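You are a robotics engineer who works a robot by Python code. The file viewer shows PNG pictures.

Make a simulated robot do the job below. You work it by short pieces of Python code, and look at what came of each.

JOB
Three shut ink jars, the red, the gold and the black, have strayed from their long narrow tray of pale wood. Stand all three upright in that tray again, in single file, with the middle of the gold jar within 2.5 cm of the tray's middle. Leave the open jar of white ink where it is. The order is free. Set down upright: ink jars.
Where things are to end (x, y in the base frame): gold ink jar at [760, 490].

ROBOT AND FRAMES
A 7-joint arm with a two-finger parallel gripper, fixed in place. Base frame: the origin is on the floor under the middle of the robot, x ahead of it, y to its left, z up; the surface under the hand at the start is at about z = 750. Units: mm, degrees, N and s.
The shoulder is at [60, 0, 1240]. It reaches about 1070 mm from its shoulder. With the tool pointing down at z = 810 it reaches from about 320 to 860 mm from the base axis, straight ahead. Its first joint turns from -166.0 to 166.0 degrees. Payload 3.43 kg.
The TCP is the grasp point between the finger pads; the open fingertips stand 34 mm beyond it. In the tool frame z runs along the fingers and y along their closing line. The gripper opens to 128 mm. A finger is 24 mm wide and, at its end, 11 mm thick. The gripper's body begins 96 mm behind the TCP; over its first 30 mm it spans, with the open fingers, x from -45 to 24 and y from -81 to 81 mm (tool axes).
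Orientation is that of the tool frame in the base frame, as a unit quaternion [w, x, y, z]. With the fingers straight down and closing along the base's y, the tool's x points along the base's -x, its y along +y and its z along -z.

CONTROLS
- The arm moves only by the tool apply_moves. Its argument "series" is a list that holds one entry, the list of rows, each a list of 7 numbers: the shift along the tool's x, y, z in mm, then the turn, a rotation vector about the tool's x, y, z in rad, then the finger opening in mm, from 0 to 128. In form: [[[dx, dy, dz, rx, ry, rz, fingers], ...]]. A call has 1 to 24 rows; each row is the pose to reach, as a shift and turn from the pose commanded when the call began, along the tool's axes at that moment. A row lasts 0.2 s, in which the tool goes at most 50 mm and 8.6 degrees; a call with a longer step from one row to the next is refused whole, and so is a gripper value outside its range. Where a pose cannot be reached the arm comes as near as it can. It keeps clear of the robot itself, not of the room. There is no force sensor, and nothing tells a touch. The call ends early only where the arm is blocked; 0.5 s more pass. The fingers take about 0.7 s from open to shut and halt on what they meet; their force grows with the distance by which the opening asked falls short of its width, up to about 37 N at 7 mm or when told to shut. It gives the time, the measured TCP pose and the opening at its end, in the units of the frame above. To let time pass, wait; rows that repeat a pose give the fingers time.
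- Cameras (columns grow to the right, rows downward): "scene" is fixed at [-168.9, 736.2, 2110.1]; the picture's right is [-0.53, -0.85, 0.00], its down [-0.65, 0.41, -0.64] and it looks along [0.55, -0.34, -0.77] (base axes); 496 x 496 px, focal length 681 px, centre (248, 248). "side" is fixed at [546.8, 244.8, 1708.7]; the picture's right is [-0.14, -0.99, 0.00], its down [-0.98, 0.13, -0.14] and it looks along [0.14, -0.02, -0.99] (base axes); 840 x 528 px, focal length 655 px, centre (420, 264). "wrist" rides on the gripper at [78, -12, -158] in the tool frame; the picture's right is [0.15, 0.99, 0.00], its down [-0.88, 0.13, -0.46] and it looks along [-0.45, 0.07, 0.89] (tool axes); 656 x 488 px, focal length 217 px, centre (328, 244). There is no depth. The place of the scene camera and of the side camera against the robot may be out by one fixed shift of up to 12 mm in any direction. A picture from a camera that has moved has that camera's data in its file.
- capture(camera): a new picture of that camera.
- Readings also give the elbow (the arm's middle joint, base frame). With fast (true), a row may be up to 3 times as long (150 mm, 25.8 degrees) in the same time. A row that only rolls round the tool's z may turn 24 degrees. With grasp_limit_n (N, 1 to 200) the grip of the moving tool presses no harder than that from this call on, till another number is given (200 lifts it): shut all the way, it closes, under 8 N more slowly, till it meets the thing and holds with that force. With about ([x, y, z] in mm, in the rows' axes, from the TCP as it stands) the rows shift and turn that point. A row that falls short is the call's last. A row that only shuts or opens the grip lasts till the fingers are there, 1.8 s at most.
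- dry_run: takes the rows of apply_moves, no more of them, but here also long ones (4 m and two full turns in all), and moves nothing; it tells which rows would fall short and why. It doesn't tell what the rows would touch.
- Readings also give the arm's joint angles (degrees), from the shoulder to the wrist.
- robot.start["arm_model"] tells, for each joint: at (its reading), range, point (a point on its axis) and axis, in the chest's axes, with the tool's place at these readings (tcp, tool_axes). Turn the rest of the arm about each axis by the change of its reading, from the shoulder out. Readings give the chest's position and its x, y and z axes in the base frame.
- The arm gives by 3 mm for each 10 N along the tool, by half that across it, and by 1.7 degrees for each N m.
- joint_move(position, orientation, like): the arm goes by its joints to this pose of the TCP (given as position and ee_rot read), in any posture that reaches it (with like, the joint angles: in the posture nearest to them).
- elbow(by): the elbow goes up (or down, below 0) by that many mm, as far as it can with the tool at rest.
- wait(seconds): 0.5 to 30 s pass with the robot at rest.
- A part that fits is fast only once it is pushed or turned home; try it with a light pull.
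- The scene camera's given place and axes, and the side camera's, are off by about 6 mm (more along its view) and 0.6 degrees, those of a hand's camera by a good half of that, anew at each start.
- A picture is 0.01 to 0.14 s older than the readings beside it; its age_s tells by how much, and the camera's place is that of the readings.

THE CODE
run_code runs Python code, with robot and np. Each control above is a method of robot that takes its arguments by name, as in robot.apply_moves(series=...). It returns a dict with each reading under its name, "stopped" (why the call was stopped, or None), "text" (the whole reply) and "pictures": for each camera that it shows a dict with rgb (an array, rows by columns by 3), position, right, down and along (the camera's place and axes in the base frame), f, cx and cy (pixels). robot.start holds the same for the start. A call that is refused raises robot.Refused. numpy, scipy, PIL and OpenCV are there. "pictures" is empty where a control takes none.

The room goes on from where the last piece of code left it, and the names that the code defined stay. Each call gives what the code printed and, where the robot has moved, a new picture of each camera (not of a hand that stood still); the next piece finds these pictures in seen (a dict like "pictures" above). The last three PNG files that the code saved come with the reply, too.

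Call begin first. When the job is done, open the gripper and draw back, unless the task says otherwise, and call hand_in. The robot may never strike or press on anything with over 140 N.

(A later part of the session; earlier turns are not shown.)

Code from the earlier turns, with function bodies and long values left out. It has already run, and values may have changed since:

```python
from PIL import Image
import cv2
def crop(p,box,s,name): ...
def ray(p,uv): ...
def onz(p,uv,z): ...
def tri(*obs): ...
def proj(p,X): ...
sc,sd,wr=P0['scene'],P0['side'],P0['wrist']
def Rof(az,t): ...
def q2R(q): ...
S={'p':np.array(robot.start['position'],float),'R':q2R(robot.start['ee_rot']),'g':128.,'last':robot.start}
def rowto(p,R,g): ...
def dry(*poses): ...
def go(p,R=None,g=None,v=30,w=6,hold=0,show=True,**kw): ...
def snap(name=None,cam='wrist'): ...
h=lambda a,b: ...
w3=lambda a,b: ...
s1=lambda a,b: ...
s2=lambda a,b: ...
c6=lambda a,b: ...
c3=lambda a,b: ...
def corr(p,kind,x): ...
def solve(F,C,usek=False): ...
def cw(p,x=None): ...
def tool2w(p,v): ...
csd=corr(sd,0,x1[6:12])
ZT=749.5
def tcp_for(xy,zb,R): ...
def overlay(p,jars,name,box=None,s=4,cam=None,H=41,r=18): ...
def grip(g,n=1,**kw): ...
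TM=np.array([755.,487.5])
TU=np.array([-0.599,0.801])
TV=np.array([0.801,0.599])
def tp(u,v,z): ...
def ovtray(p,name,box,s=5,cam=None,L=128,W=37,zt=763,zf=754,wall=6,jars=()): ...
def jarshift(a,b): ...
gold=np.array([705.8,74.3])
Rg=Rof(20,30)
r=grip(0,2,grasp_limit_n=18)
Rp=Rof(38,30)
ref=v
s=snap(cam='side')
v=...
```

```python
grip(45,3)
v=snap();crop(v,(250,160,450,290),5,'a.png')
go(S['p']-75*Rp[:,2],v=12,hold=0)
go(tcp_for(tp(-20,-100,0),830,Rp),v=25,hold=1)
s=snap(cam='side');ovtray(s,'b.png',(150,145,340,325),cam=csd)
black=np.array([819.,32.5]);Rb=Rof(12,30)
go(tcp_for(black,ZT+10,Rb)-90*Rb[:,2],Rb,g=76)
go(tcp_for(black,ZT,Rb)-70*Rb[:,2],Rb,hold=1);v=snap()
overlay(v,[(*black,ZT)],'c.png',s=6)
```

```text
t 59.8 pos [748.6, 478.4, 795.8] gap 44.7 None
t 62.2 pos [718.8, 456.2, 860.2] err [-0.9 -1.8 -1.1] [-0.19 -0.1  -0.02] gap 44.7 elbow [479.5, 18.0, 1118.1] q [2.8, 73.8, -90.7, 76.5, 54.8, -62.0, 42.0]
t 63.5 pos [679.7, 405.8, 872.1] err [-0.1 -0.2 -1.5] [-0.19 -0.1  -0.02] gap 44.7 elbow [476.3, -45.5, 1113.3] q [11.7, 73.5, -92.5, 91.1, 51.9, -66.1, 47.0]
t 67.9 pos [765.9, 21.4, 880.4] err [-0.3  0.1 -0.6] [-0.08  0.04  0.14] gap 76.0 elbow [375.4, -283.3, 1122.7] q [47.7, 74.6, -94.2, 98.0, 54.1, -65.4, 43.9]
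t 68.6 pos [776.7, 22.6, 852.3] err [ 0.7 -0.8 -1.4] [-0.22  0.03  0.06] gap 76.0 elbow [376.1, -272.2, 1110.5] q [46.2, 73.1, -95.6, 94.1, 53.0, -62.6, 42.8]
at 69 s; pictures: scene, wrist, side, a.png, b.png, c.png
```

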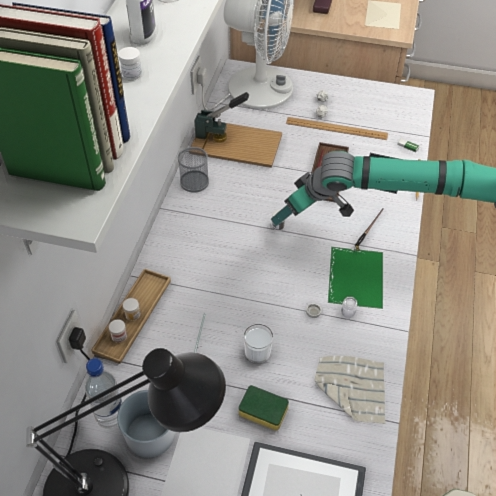

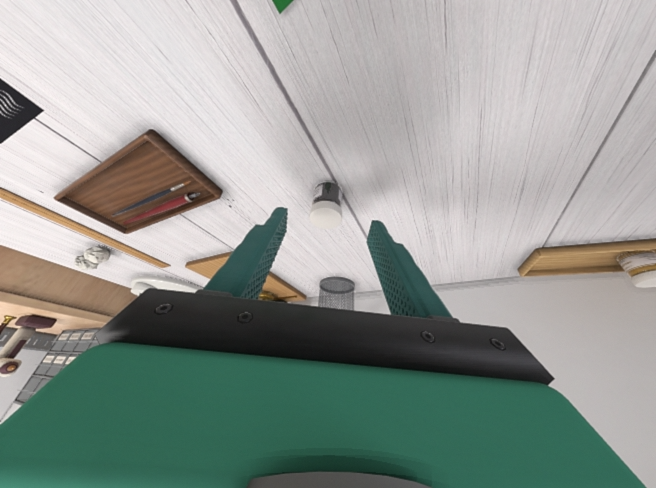

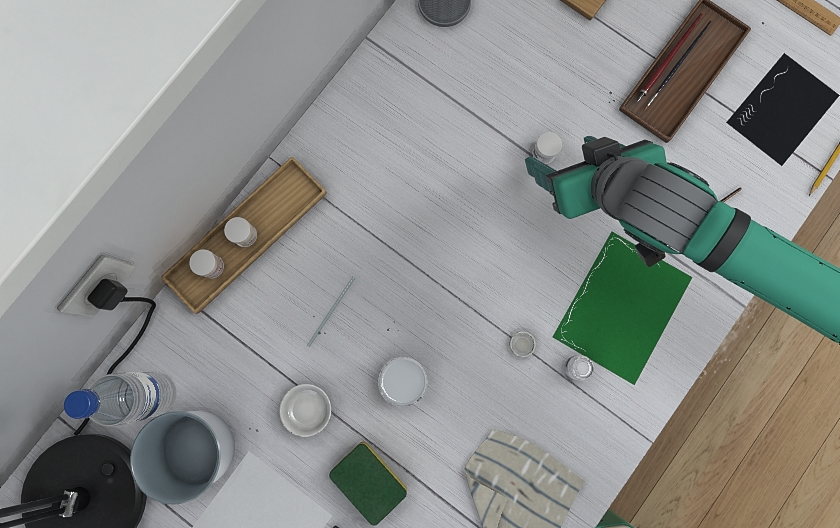

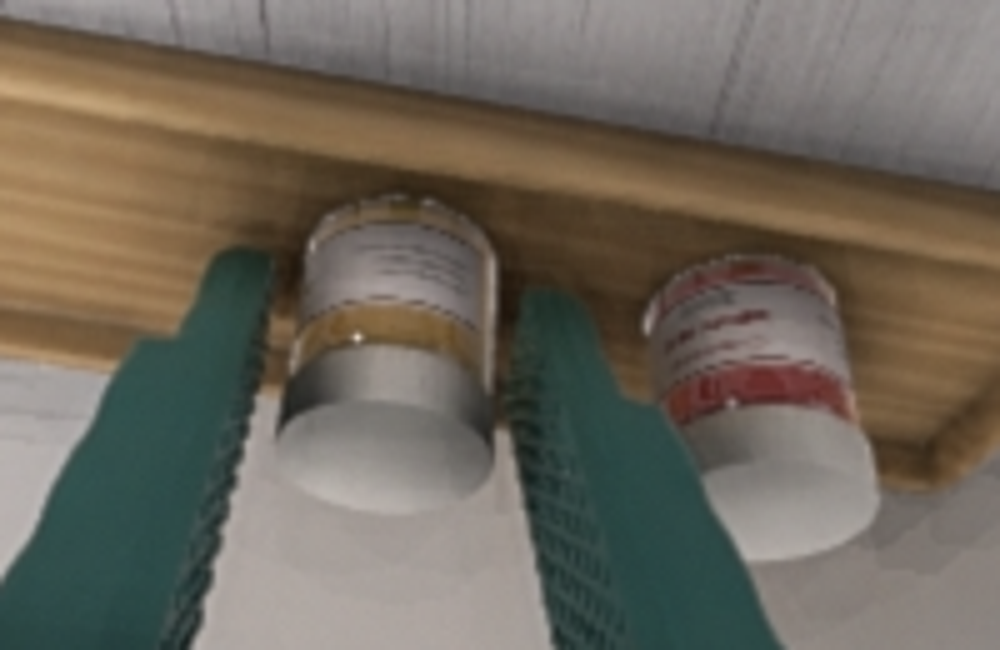

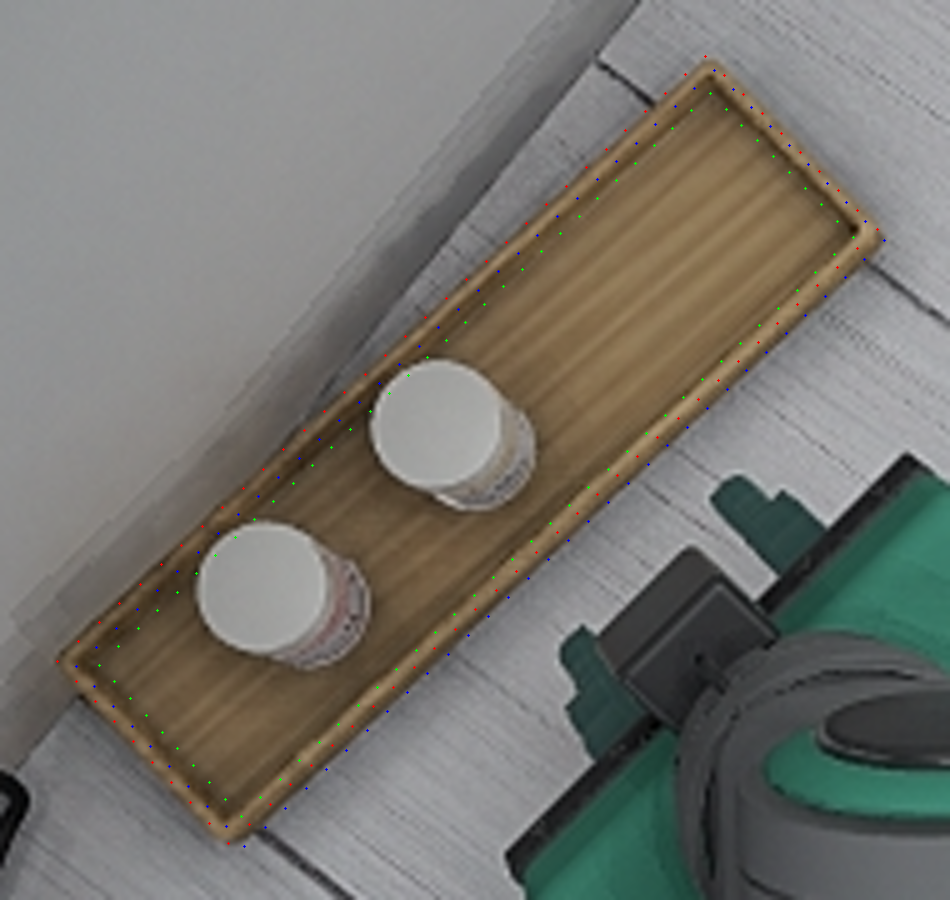

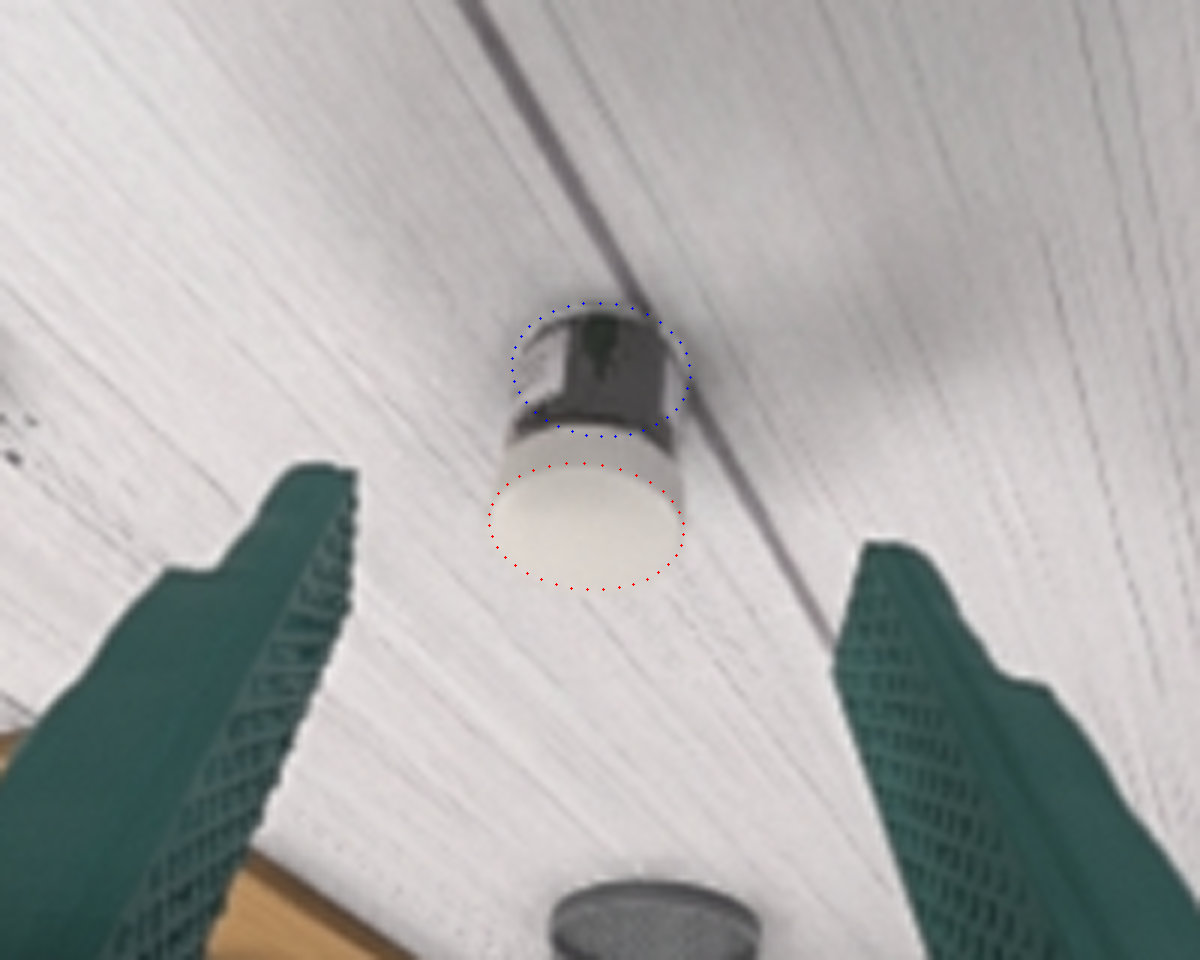

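```python
go(tcp_for(black,ZT,Rb)-2.0*Rb[:,1],Rb,v=15,hold=1)
grip(50,2);v=snap()
overlay(v,[(*black,ZT)],'a.png',s=6)
```

```text
t 70.7 pos [810.3, 26.8, 792.4] err [-0.3 -1.9 -0.7] [-0.11  0.04  0.03] gap 76.0 elbow [386.1, -237.6, 1081.6] q [41.2, 69.4, -96.6, 82.8, 51.8, -56.6, 39.0]
t 72.8 pos [809.3, 28.9, 793.9] gap 50.9 None
at 73 s; pictures: scene, wrist, side, a.png
```

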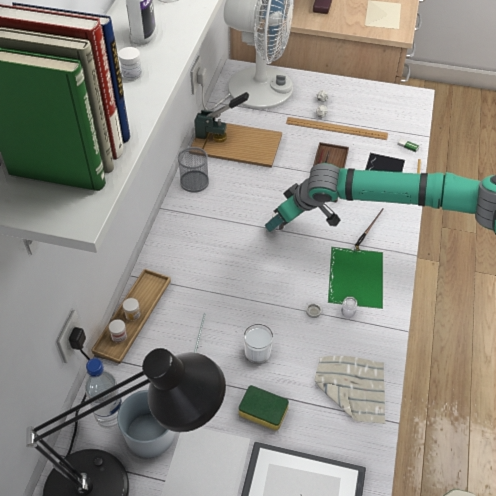

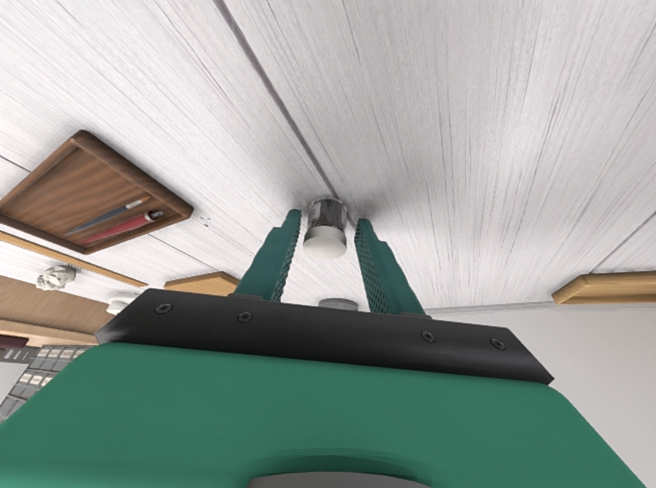

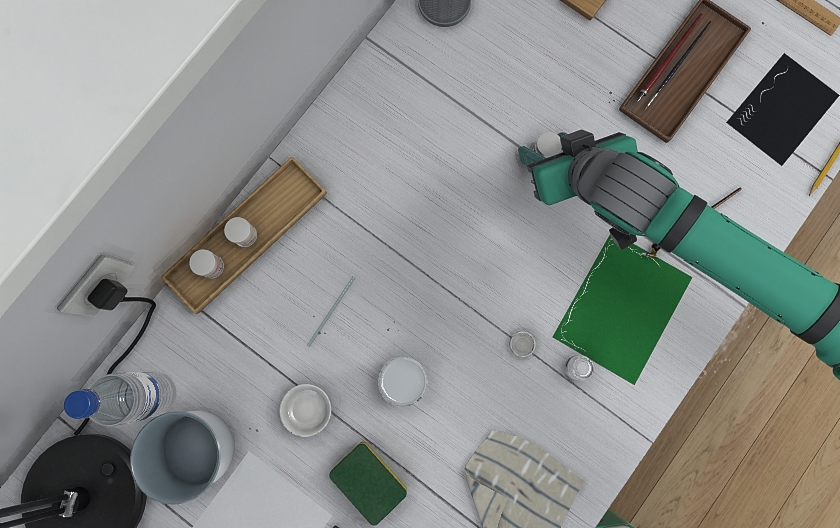

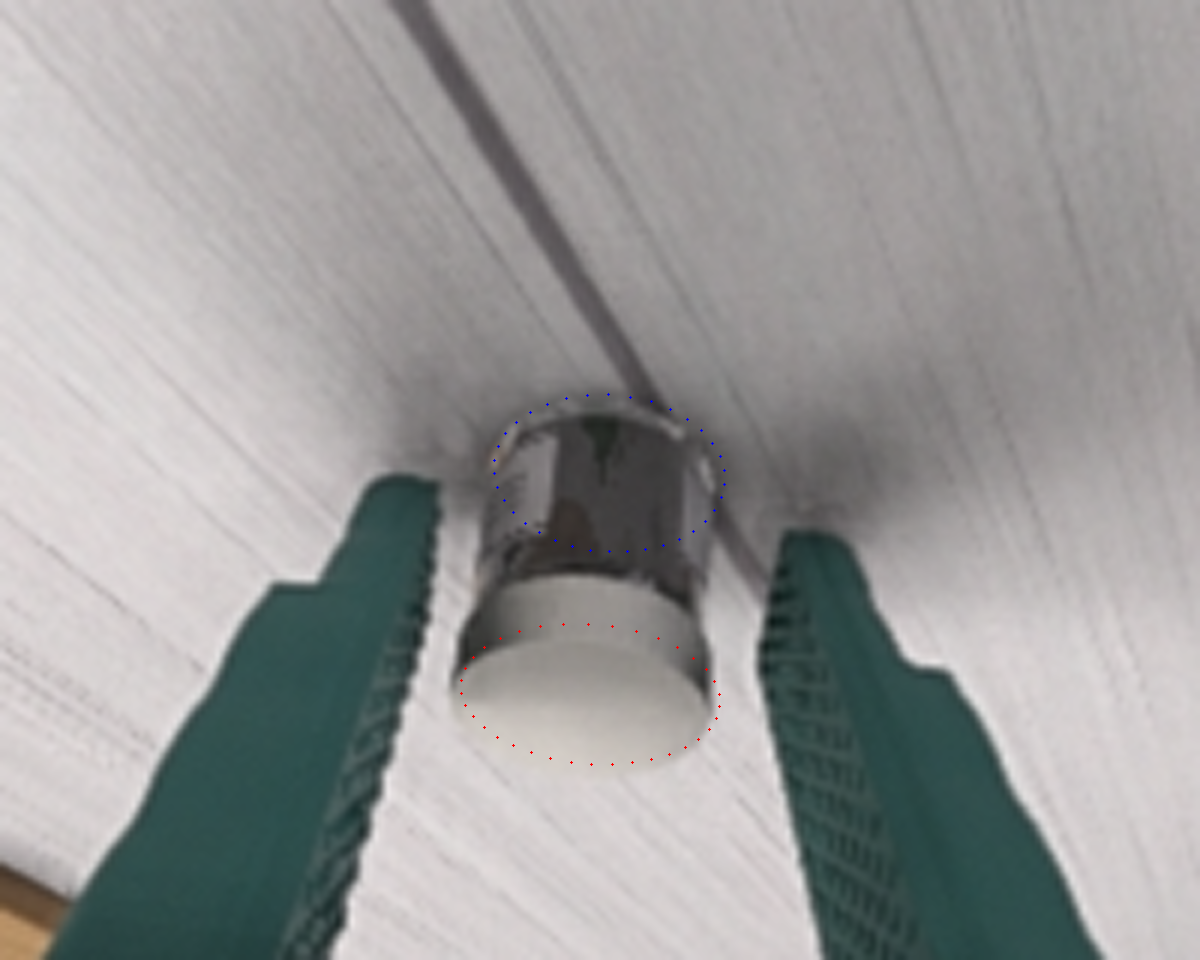

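```python
go(S['p']-1.0*Rb[:,1],hold=1)
r=grip(0,2,grasp_limit_n=18);gz=r['position'][2]
assert 32<r['finger_gap']<39
ref=snap()
go(S['p']+[0,0,55],v=15,hold=1);v=snap();print(jarshift(ref,v))
go((770,270,858),Rof(28,30))
go(tcp_for(tp(-70,0,0),808,Rp),Rp,v=25)
go(tcp_for(tp(-70,0.5,0),768,Rp),Rp,v=12,hold=1);v=snap();print(jarshift(ref,v));ref=v
ovtray(v,'a.png',(230,150,490,290))
s=snap(cam='side');crop(s,(140,130,380,350),4,'b.png')
```

```text
t 74.0 pos [809.7, 25.3, 793.6] err [-1.1 -2.4  0.5] [-0.11  0.04  0.03] gap 50.9 elbow [388.9, -240.2, 1081.7] q [41.5, 69.3, -96.4, 83.0, 51.8, -56.8, 38.7]
t 75.1 pos [809.6, 25.4, 793.5] gap 35.7 None
t 77.6 pos [810.6, 26.4, 848.8] err [-0.2 -1.3  0.7] [-0.15  0.16 -0.08] gap 35.7 elbow [394.7, -243.7, 1109.9] q [42.4, 72.9, -93.9, 87.0, 54.7, -61.0, 39.2]
(array([0.26, 0.03], dtype=float32), 0.944)
t 80.6 pos [769.6, 269.3, 858.1] err [-0.4 -0.7  0.1] [-0.39 -0.21 -0.08] gap 35.7 elbow [458.9, -124.8, 1110.5] q [22.5, 72.9, -92.5, 86.2, 53.6, -62.8, 41.9]
t 83.2 pos [791.1, 425.6, 850.5] err [ 1.3 -0.3 -1.1] [ 0.01 -0.06  0.3 ] gap 35.7 elbow [478.7, 29.0, 1119.5] q [1.5, 73.8, -88.6, 63.2, 60.6, -57.1, 29.6]
t 85.0 pos [789.6, 424.6, 810.6] err [-0.6 -1.6 -1. ] [-0.05  0.05  0.21] gap 35.7 elbow [472.7, 35.5, 1100.4] q [0.7, 71.3, -89.9, 60.2, 59.6, -53.7, 28.6]
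(array([ 0.25, -0.14], dtype=float32), 0.906)
at 85 s; pictures: scene, wrist, side, a.png, b.png
```

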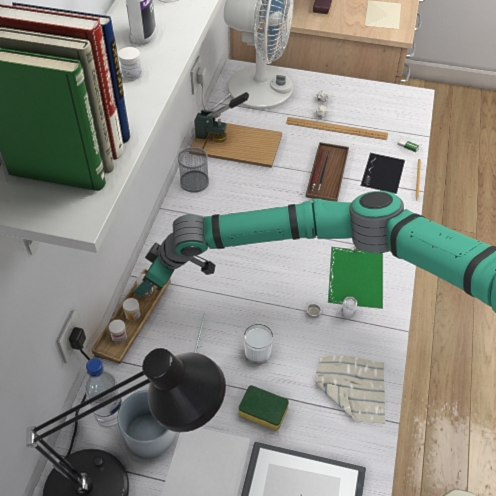

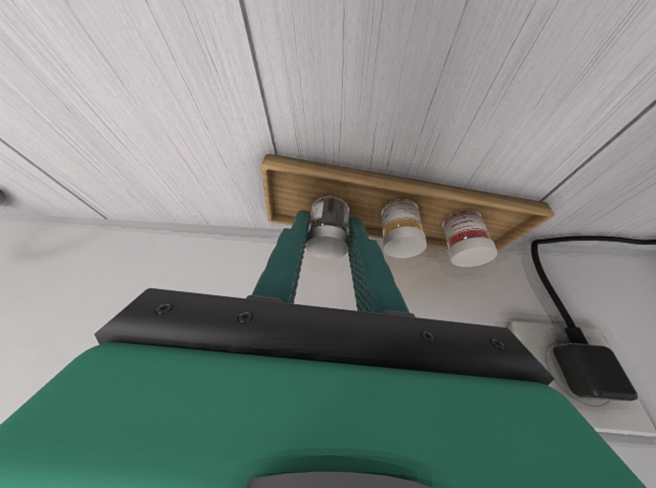

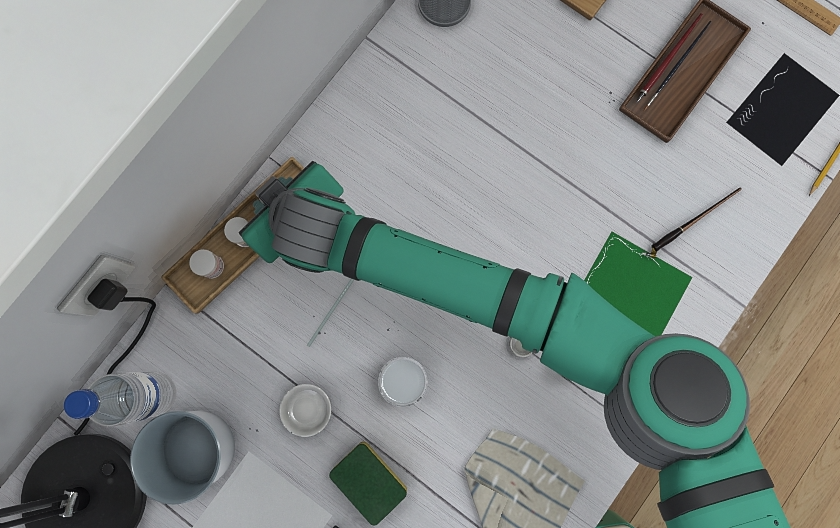

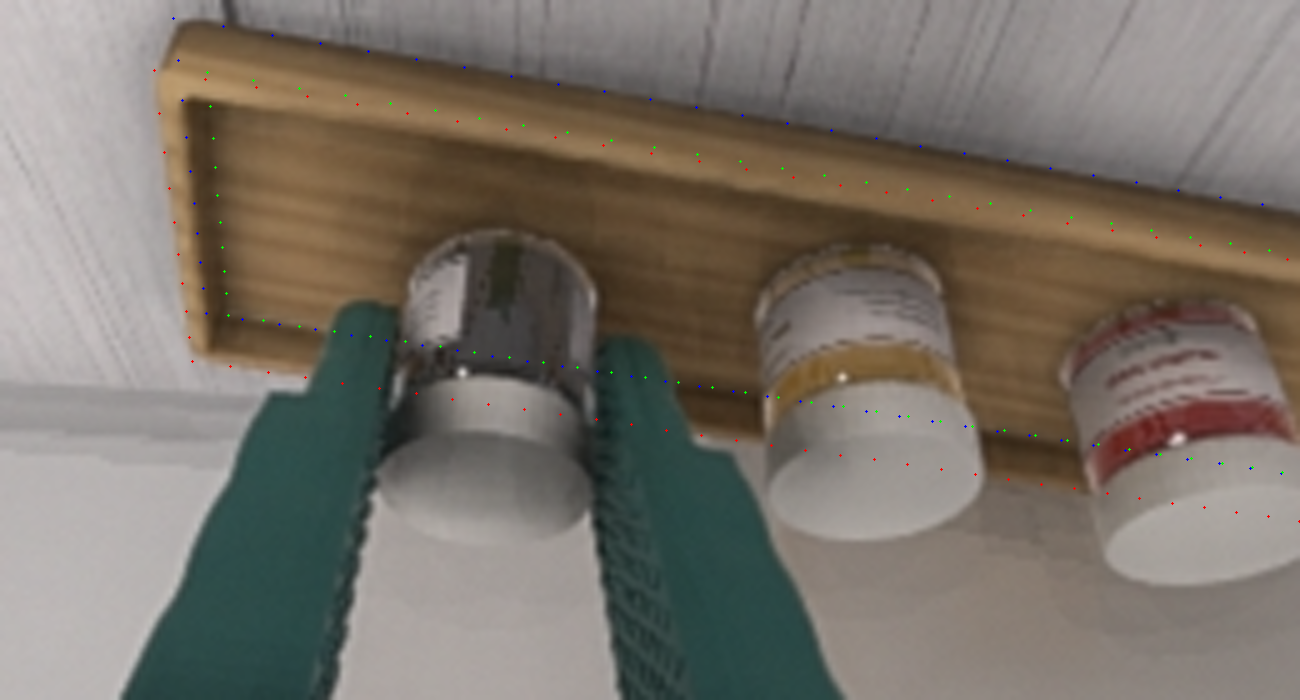

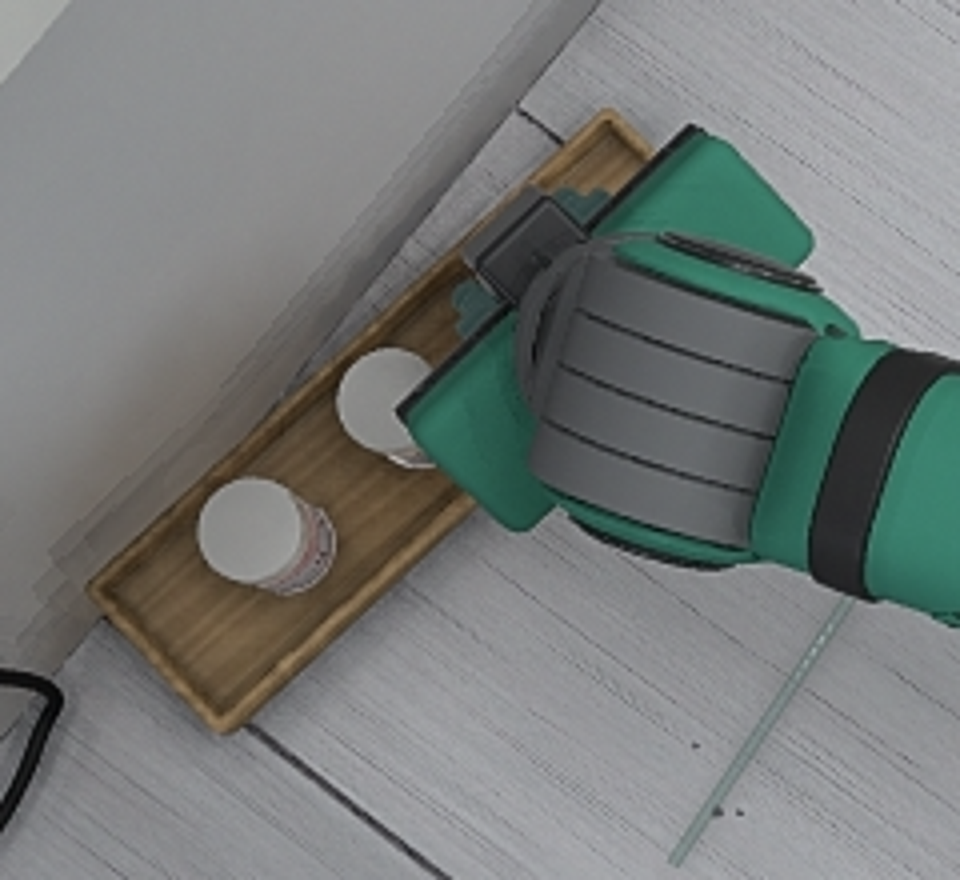

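```python
for zb in (759,755.8,754.3,753.1):
    go(tcp_for(tp(-70,1,0),zb,Rp),v=4,hold=1);v=snap();print(zb,jarshift(ref,v))
crop(v,(250,160,450,290),6,'a.png')
```

```text
t 86.5 pos [790.4, 425.1, 803.3] err [-0.2 -1.4  0.7] [-0.11 -0.05 -0.15] gap 35.7 elbow [470.6, 37.0, 1096.1] q [0.2, 70.6, -89.7, 59.0, 59.6, -53.0, 27.6]
759 (array([-0.02,  0.09], dtype=float32), 0.98)
t 87.1 pos [790.3, 426.1, 799.4] err [-0.3 -0.4  0. ] [-0.11 -0.05 -0.15] gap 35.7 elbow [470.7, 42.1, 1094.2] q [0.1, 70.4, -89.7, 58.7, 59.6, -52.8, 27.4]
755.8 (array([-0.01,  0.06], dtype=float32), 0.969)
t 87.6 pos [789.9, 425.7, 798.9] err [-0.7 -0.8  1. ] [-0.11 -0.05 -0.15] gap 35.7 elbow [470.0, 39.8, 1093.0] q [0.2, 70.3, -89.7, 58.8, 59.4, -52.7, 27.4]
754.3 (array([-0.03,  0.04], dtype=float32), 0.964)
t 88.1 pos [790.3, 426.0, 798.9] err [-0.3 -0.5  2.2] [-0.11 -0.05 -0.15] gap 35.7 elbow [469.1, 38.0, 1092.5] q [0.1, 70.3, -89.7, 58.6, 59.5, -52.8, 27.3]
753.1 (array([-0.16,  0.04], dtype=float32), 0.948)
at 88 s; pictures: scene, wrist, side, a.png
```

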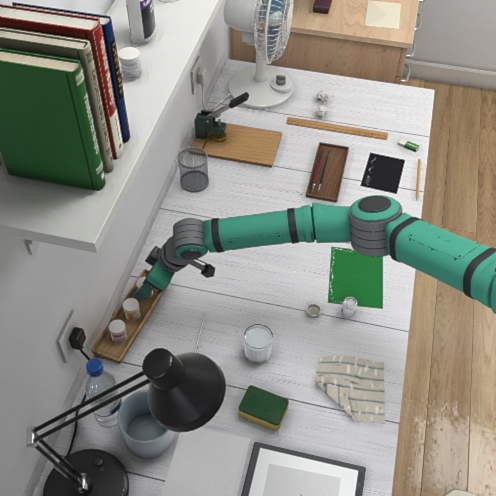

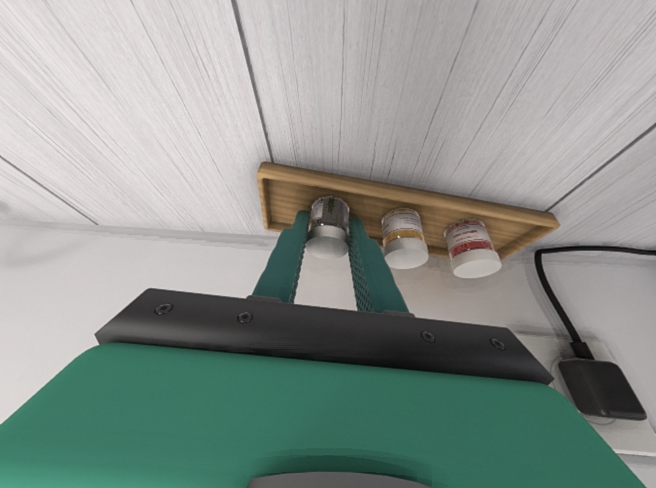

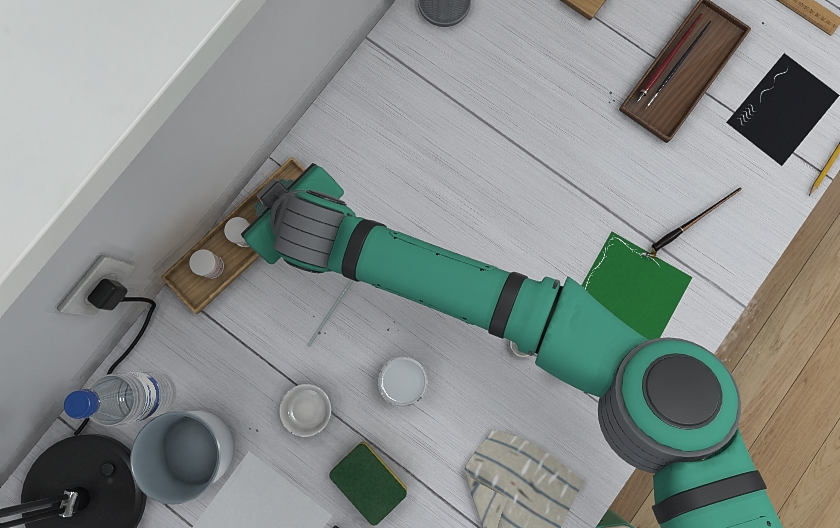

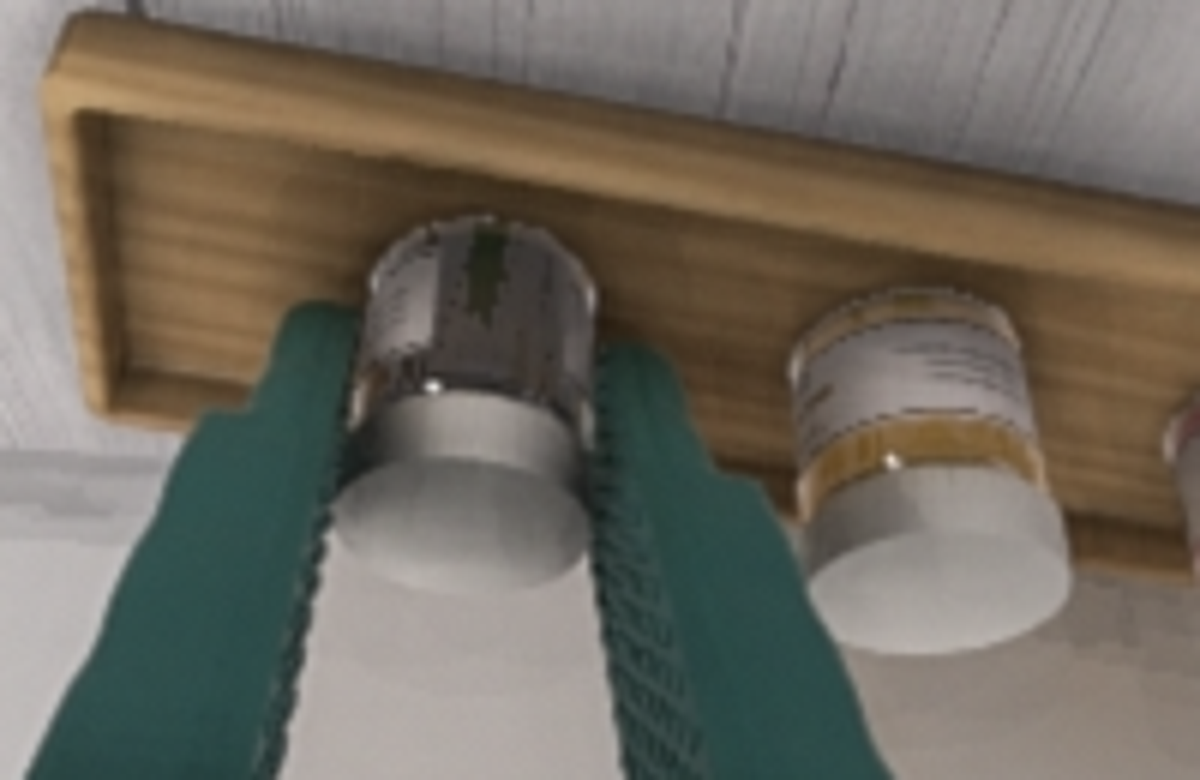

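```python
grip(46,3)
go(S['p']-75*Rp[:,2],v=12,hold=0)
go(tcp_for(tp(-10,-110,0),835,Rp),v=25,hold=1)
grip(128,1)
vf=snap();crop(vf,(200,150,460,290),5,'a.png')
go((771,-20,995),Rof(0,0),hold=1)
robot.wait(seconds=2)
s=snap(cam='side');s2_=snap(cam='scene')
ovtray(s,'b.png',(150,145,340,325),cam=csd)
def dif(a,b):
    A=cv2.GaussianBlur(a['rgb'].astype(np.float32),(0,0),1);B=cv2.GaussianBlur(b['rgb'].astype(np.float32),(0,0),1)
    B*=np.median(A)/np.median(B)
    return np.clip(np.abs(A-B).max(2)*5,0,255).astype(np.uint8)
D=np.zeros((528,840+496),np.uint8);D[:,:840]=dif(sd,s);D[:496,840:]=dif(sc,s2_);Image.fromarray(D).save('c.png')
```

```text
t 89.4 pos [789.8, 424.6, 795.3] gap 45.7 None
t 91.9 pos [759.2, 403.0, 863.5] err [-1.9 -0.4  1.9] [-0.06 -0.07  0.06] gap 45.7 elbow [479.2, -14.9, 1122.7] q [7.6, 74.4, -90.8, 74.7, 58.4, -59.7, 35.1]
t 93.6 pos [665.2, 408.3, 878.7] err [-0.6  0.2  0.1] [-0.12  0.05 -0.04] gap 45.7 elbow [474.7, -47.3, 1118.2] q [11.9, 74.1, -92.9, 93.6, 51.7, -67.3, 49.2]
t 94.6 pos [665.0, 408.2, 878.3] gap 127.9 None
t 100.5 pos [771.9, -21.0, 994.8] err [ 0.9 -1.  -0.2] [0.   0.23 0.11] gap 127.9 elbow [438.9, -216.1, 1217.0] q [35.0, 86.4, -83.6, 71.8, 84.7, -95.0, 36.6]
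at 103 s; pictures: scene, wrist, side, a.png, b.png, c.png
```

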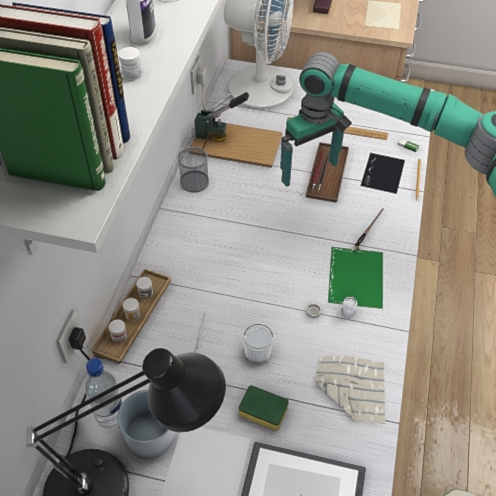

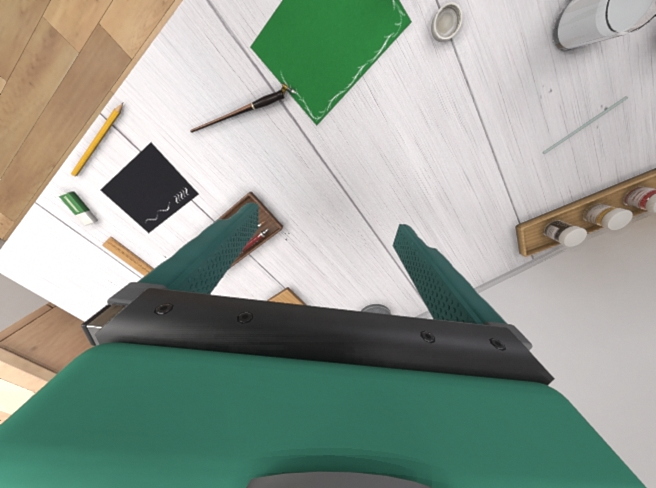

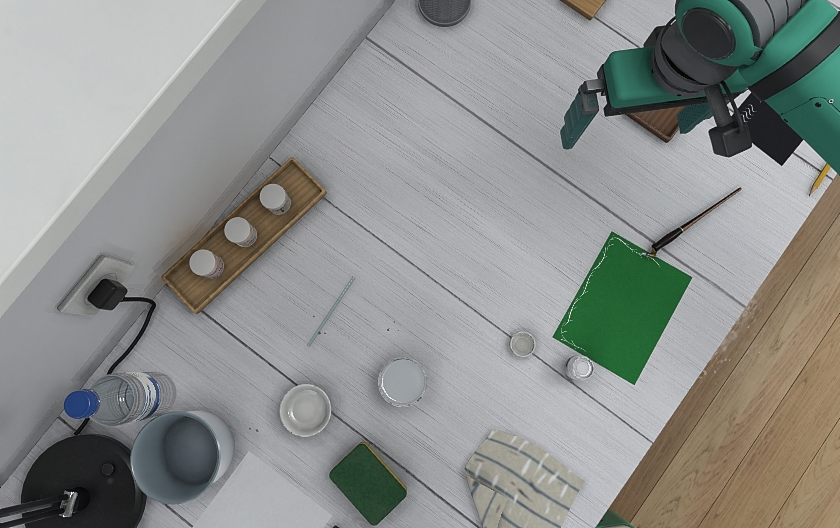

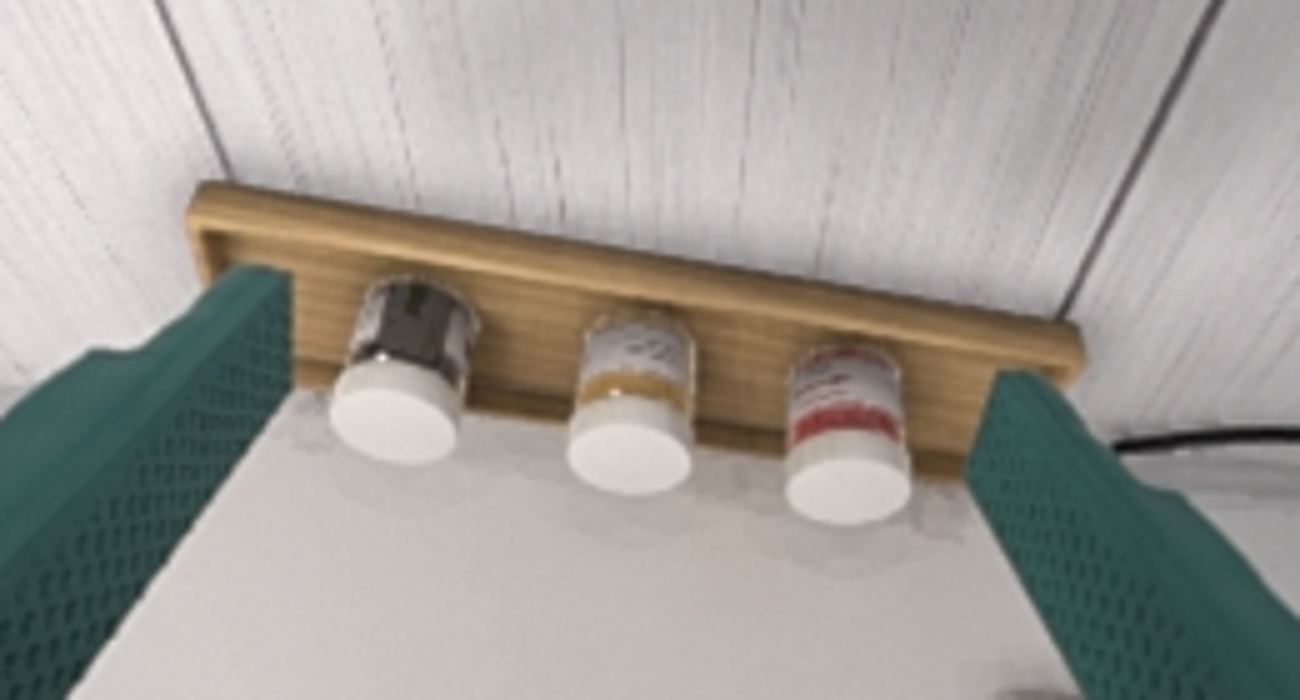

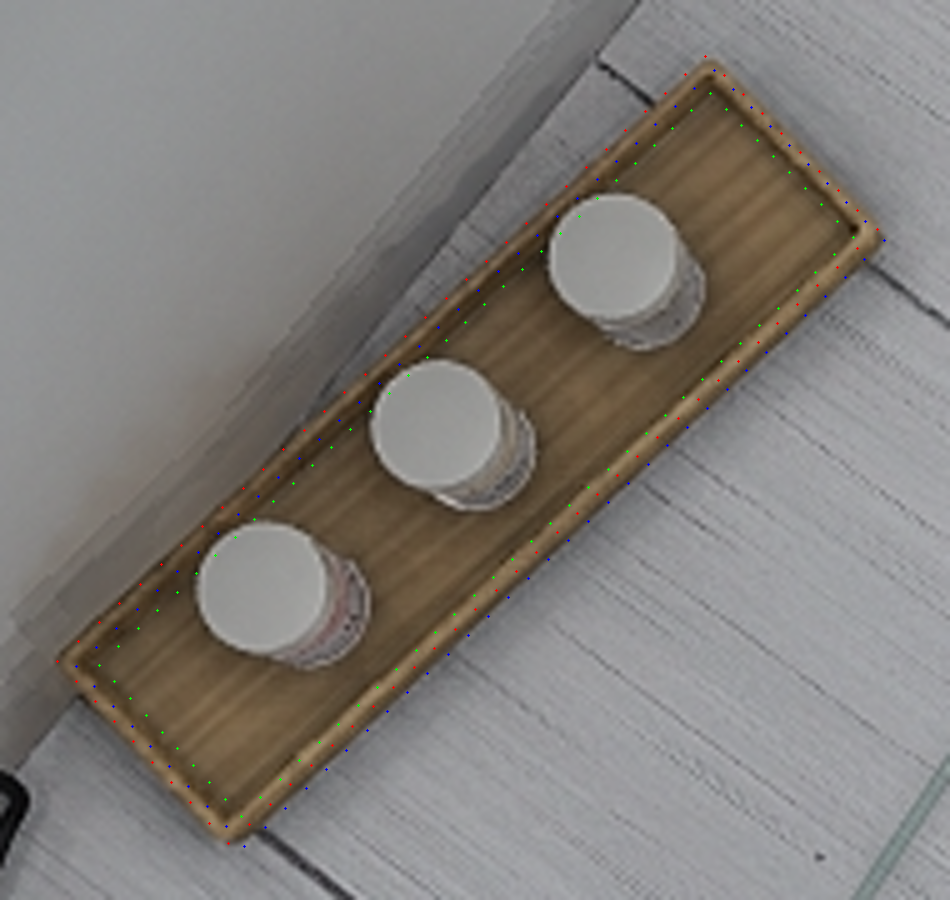

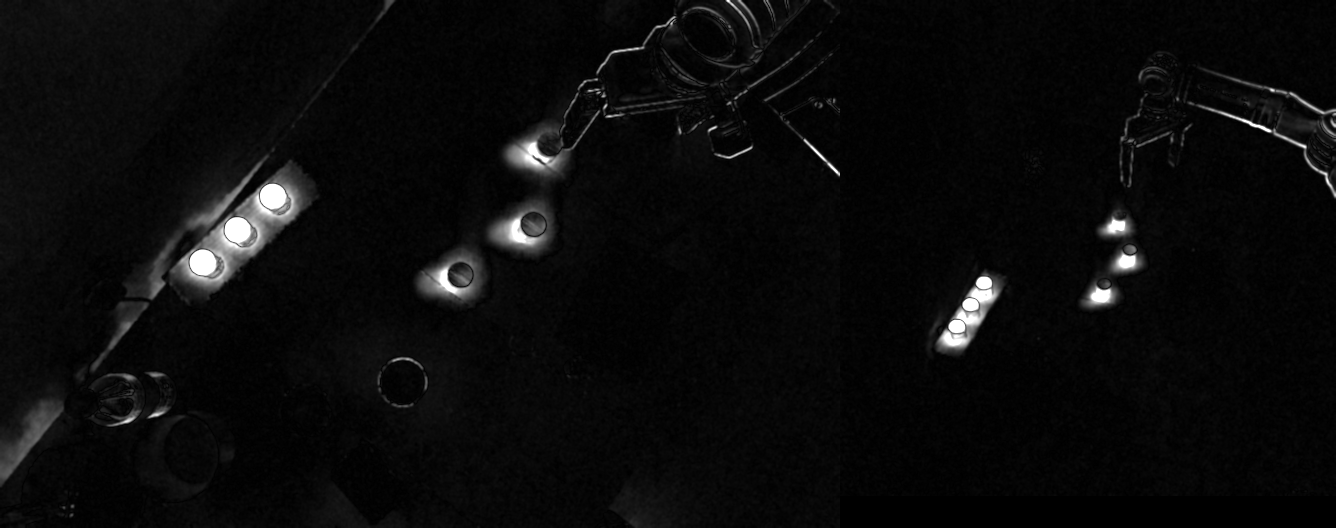

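```python
for n,(a,b) in dict(red=(262,587),gold=(436,425),black=(612,257)).items():
    P=onz(csd,(150+a/5,145+b/5),795.5);print(n,P.round(1),'along',round((P[:2]-TM)@TU,1),'across',round((P[:2]-TM)@TV,1))
row=lambda p:np.hstack([p['rgb'][345:435,55:185],p['rgb'][345:435,365:440],p['rgb'][320:410,500:605]])
Image.fromarray(np.vstack([row(sd),row(s)]).astype(np.uint8)).resize((310*4,180*4),Image.BICUBIC).save('a.png')
```

```text
red [715.2 541.2 795.5] along 66.9 across 0.3
gold [754.3 488.5 795.5] along 1.2 across 0.0
black [795.6 434.3 795.5] along -67.0 across 0.6
at 103 s; pictures: a.png
```

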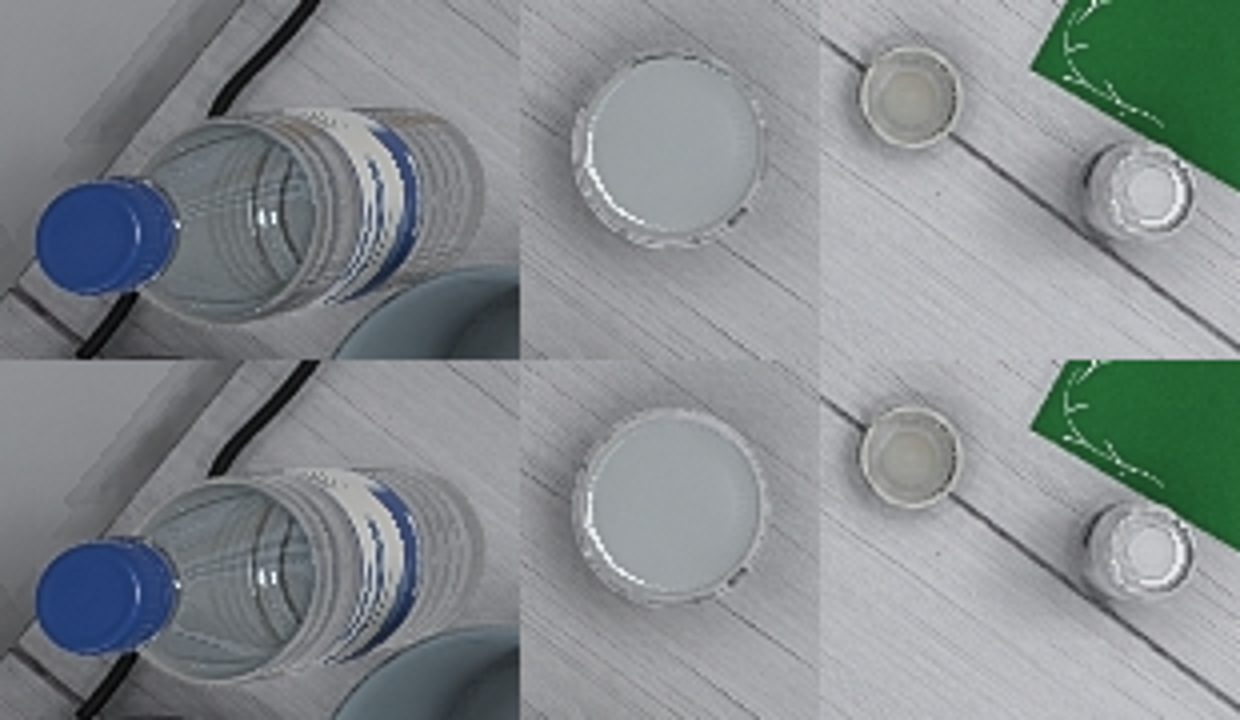

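Request:
hand_in()

```text
Handed in.
```

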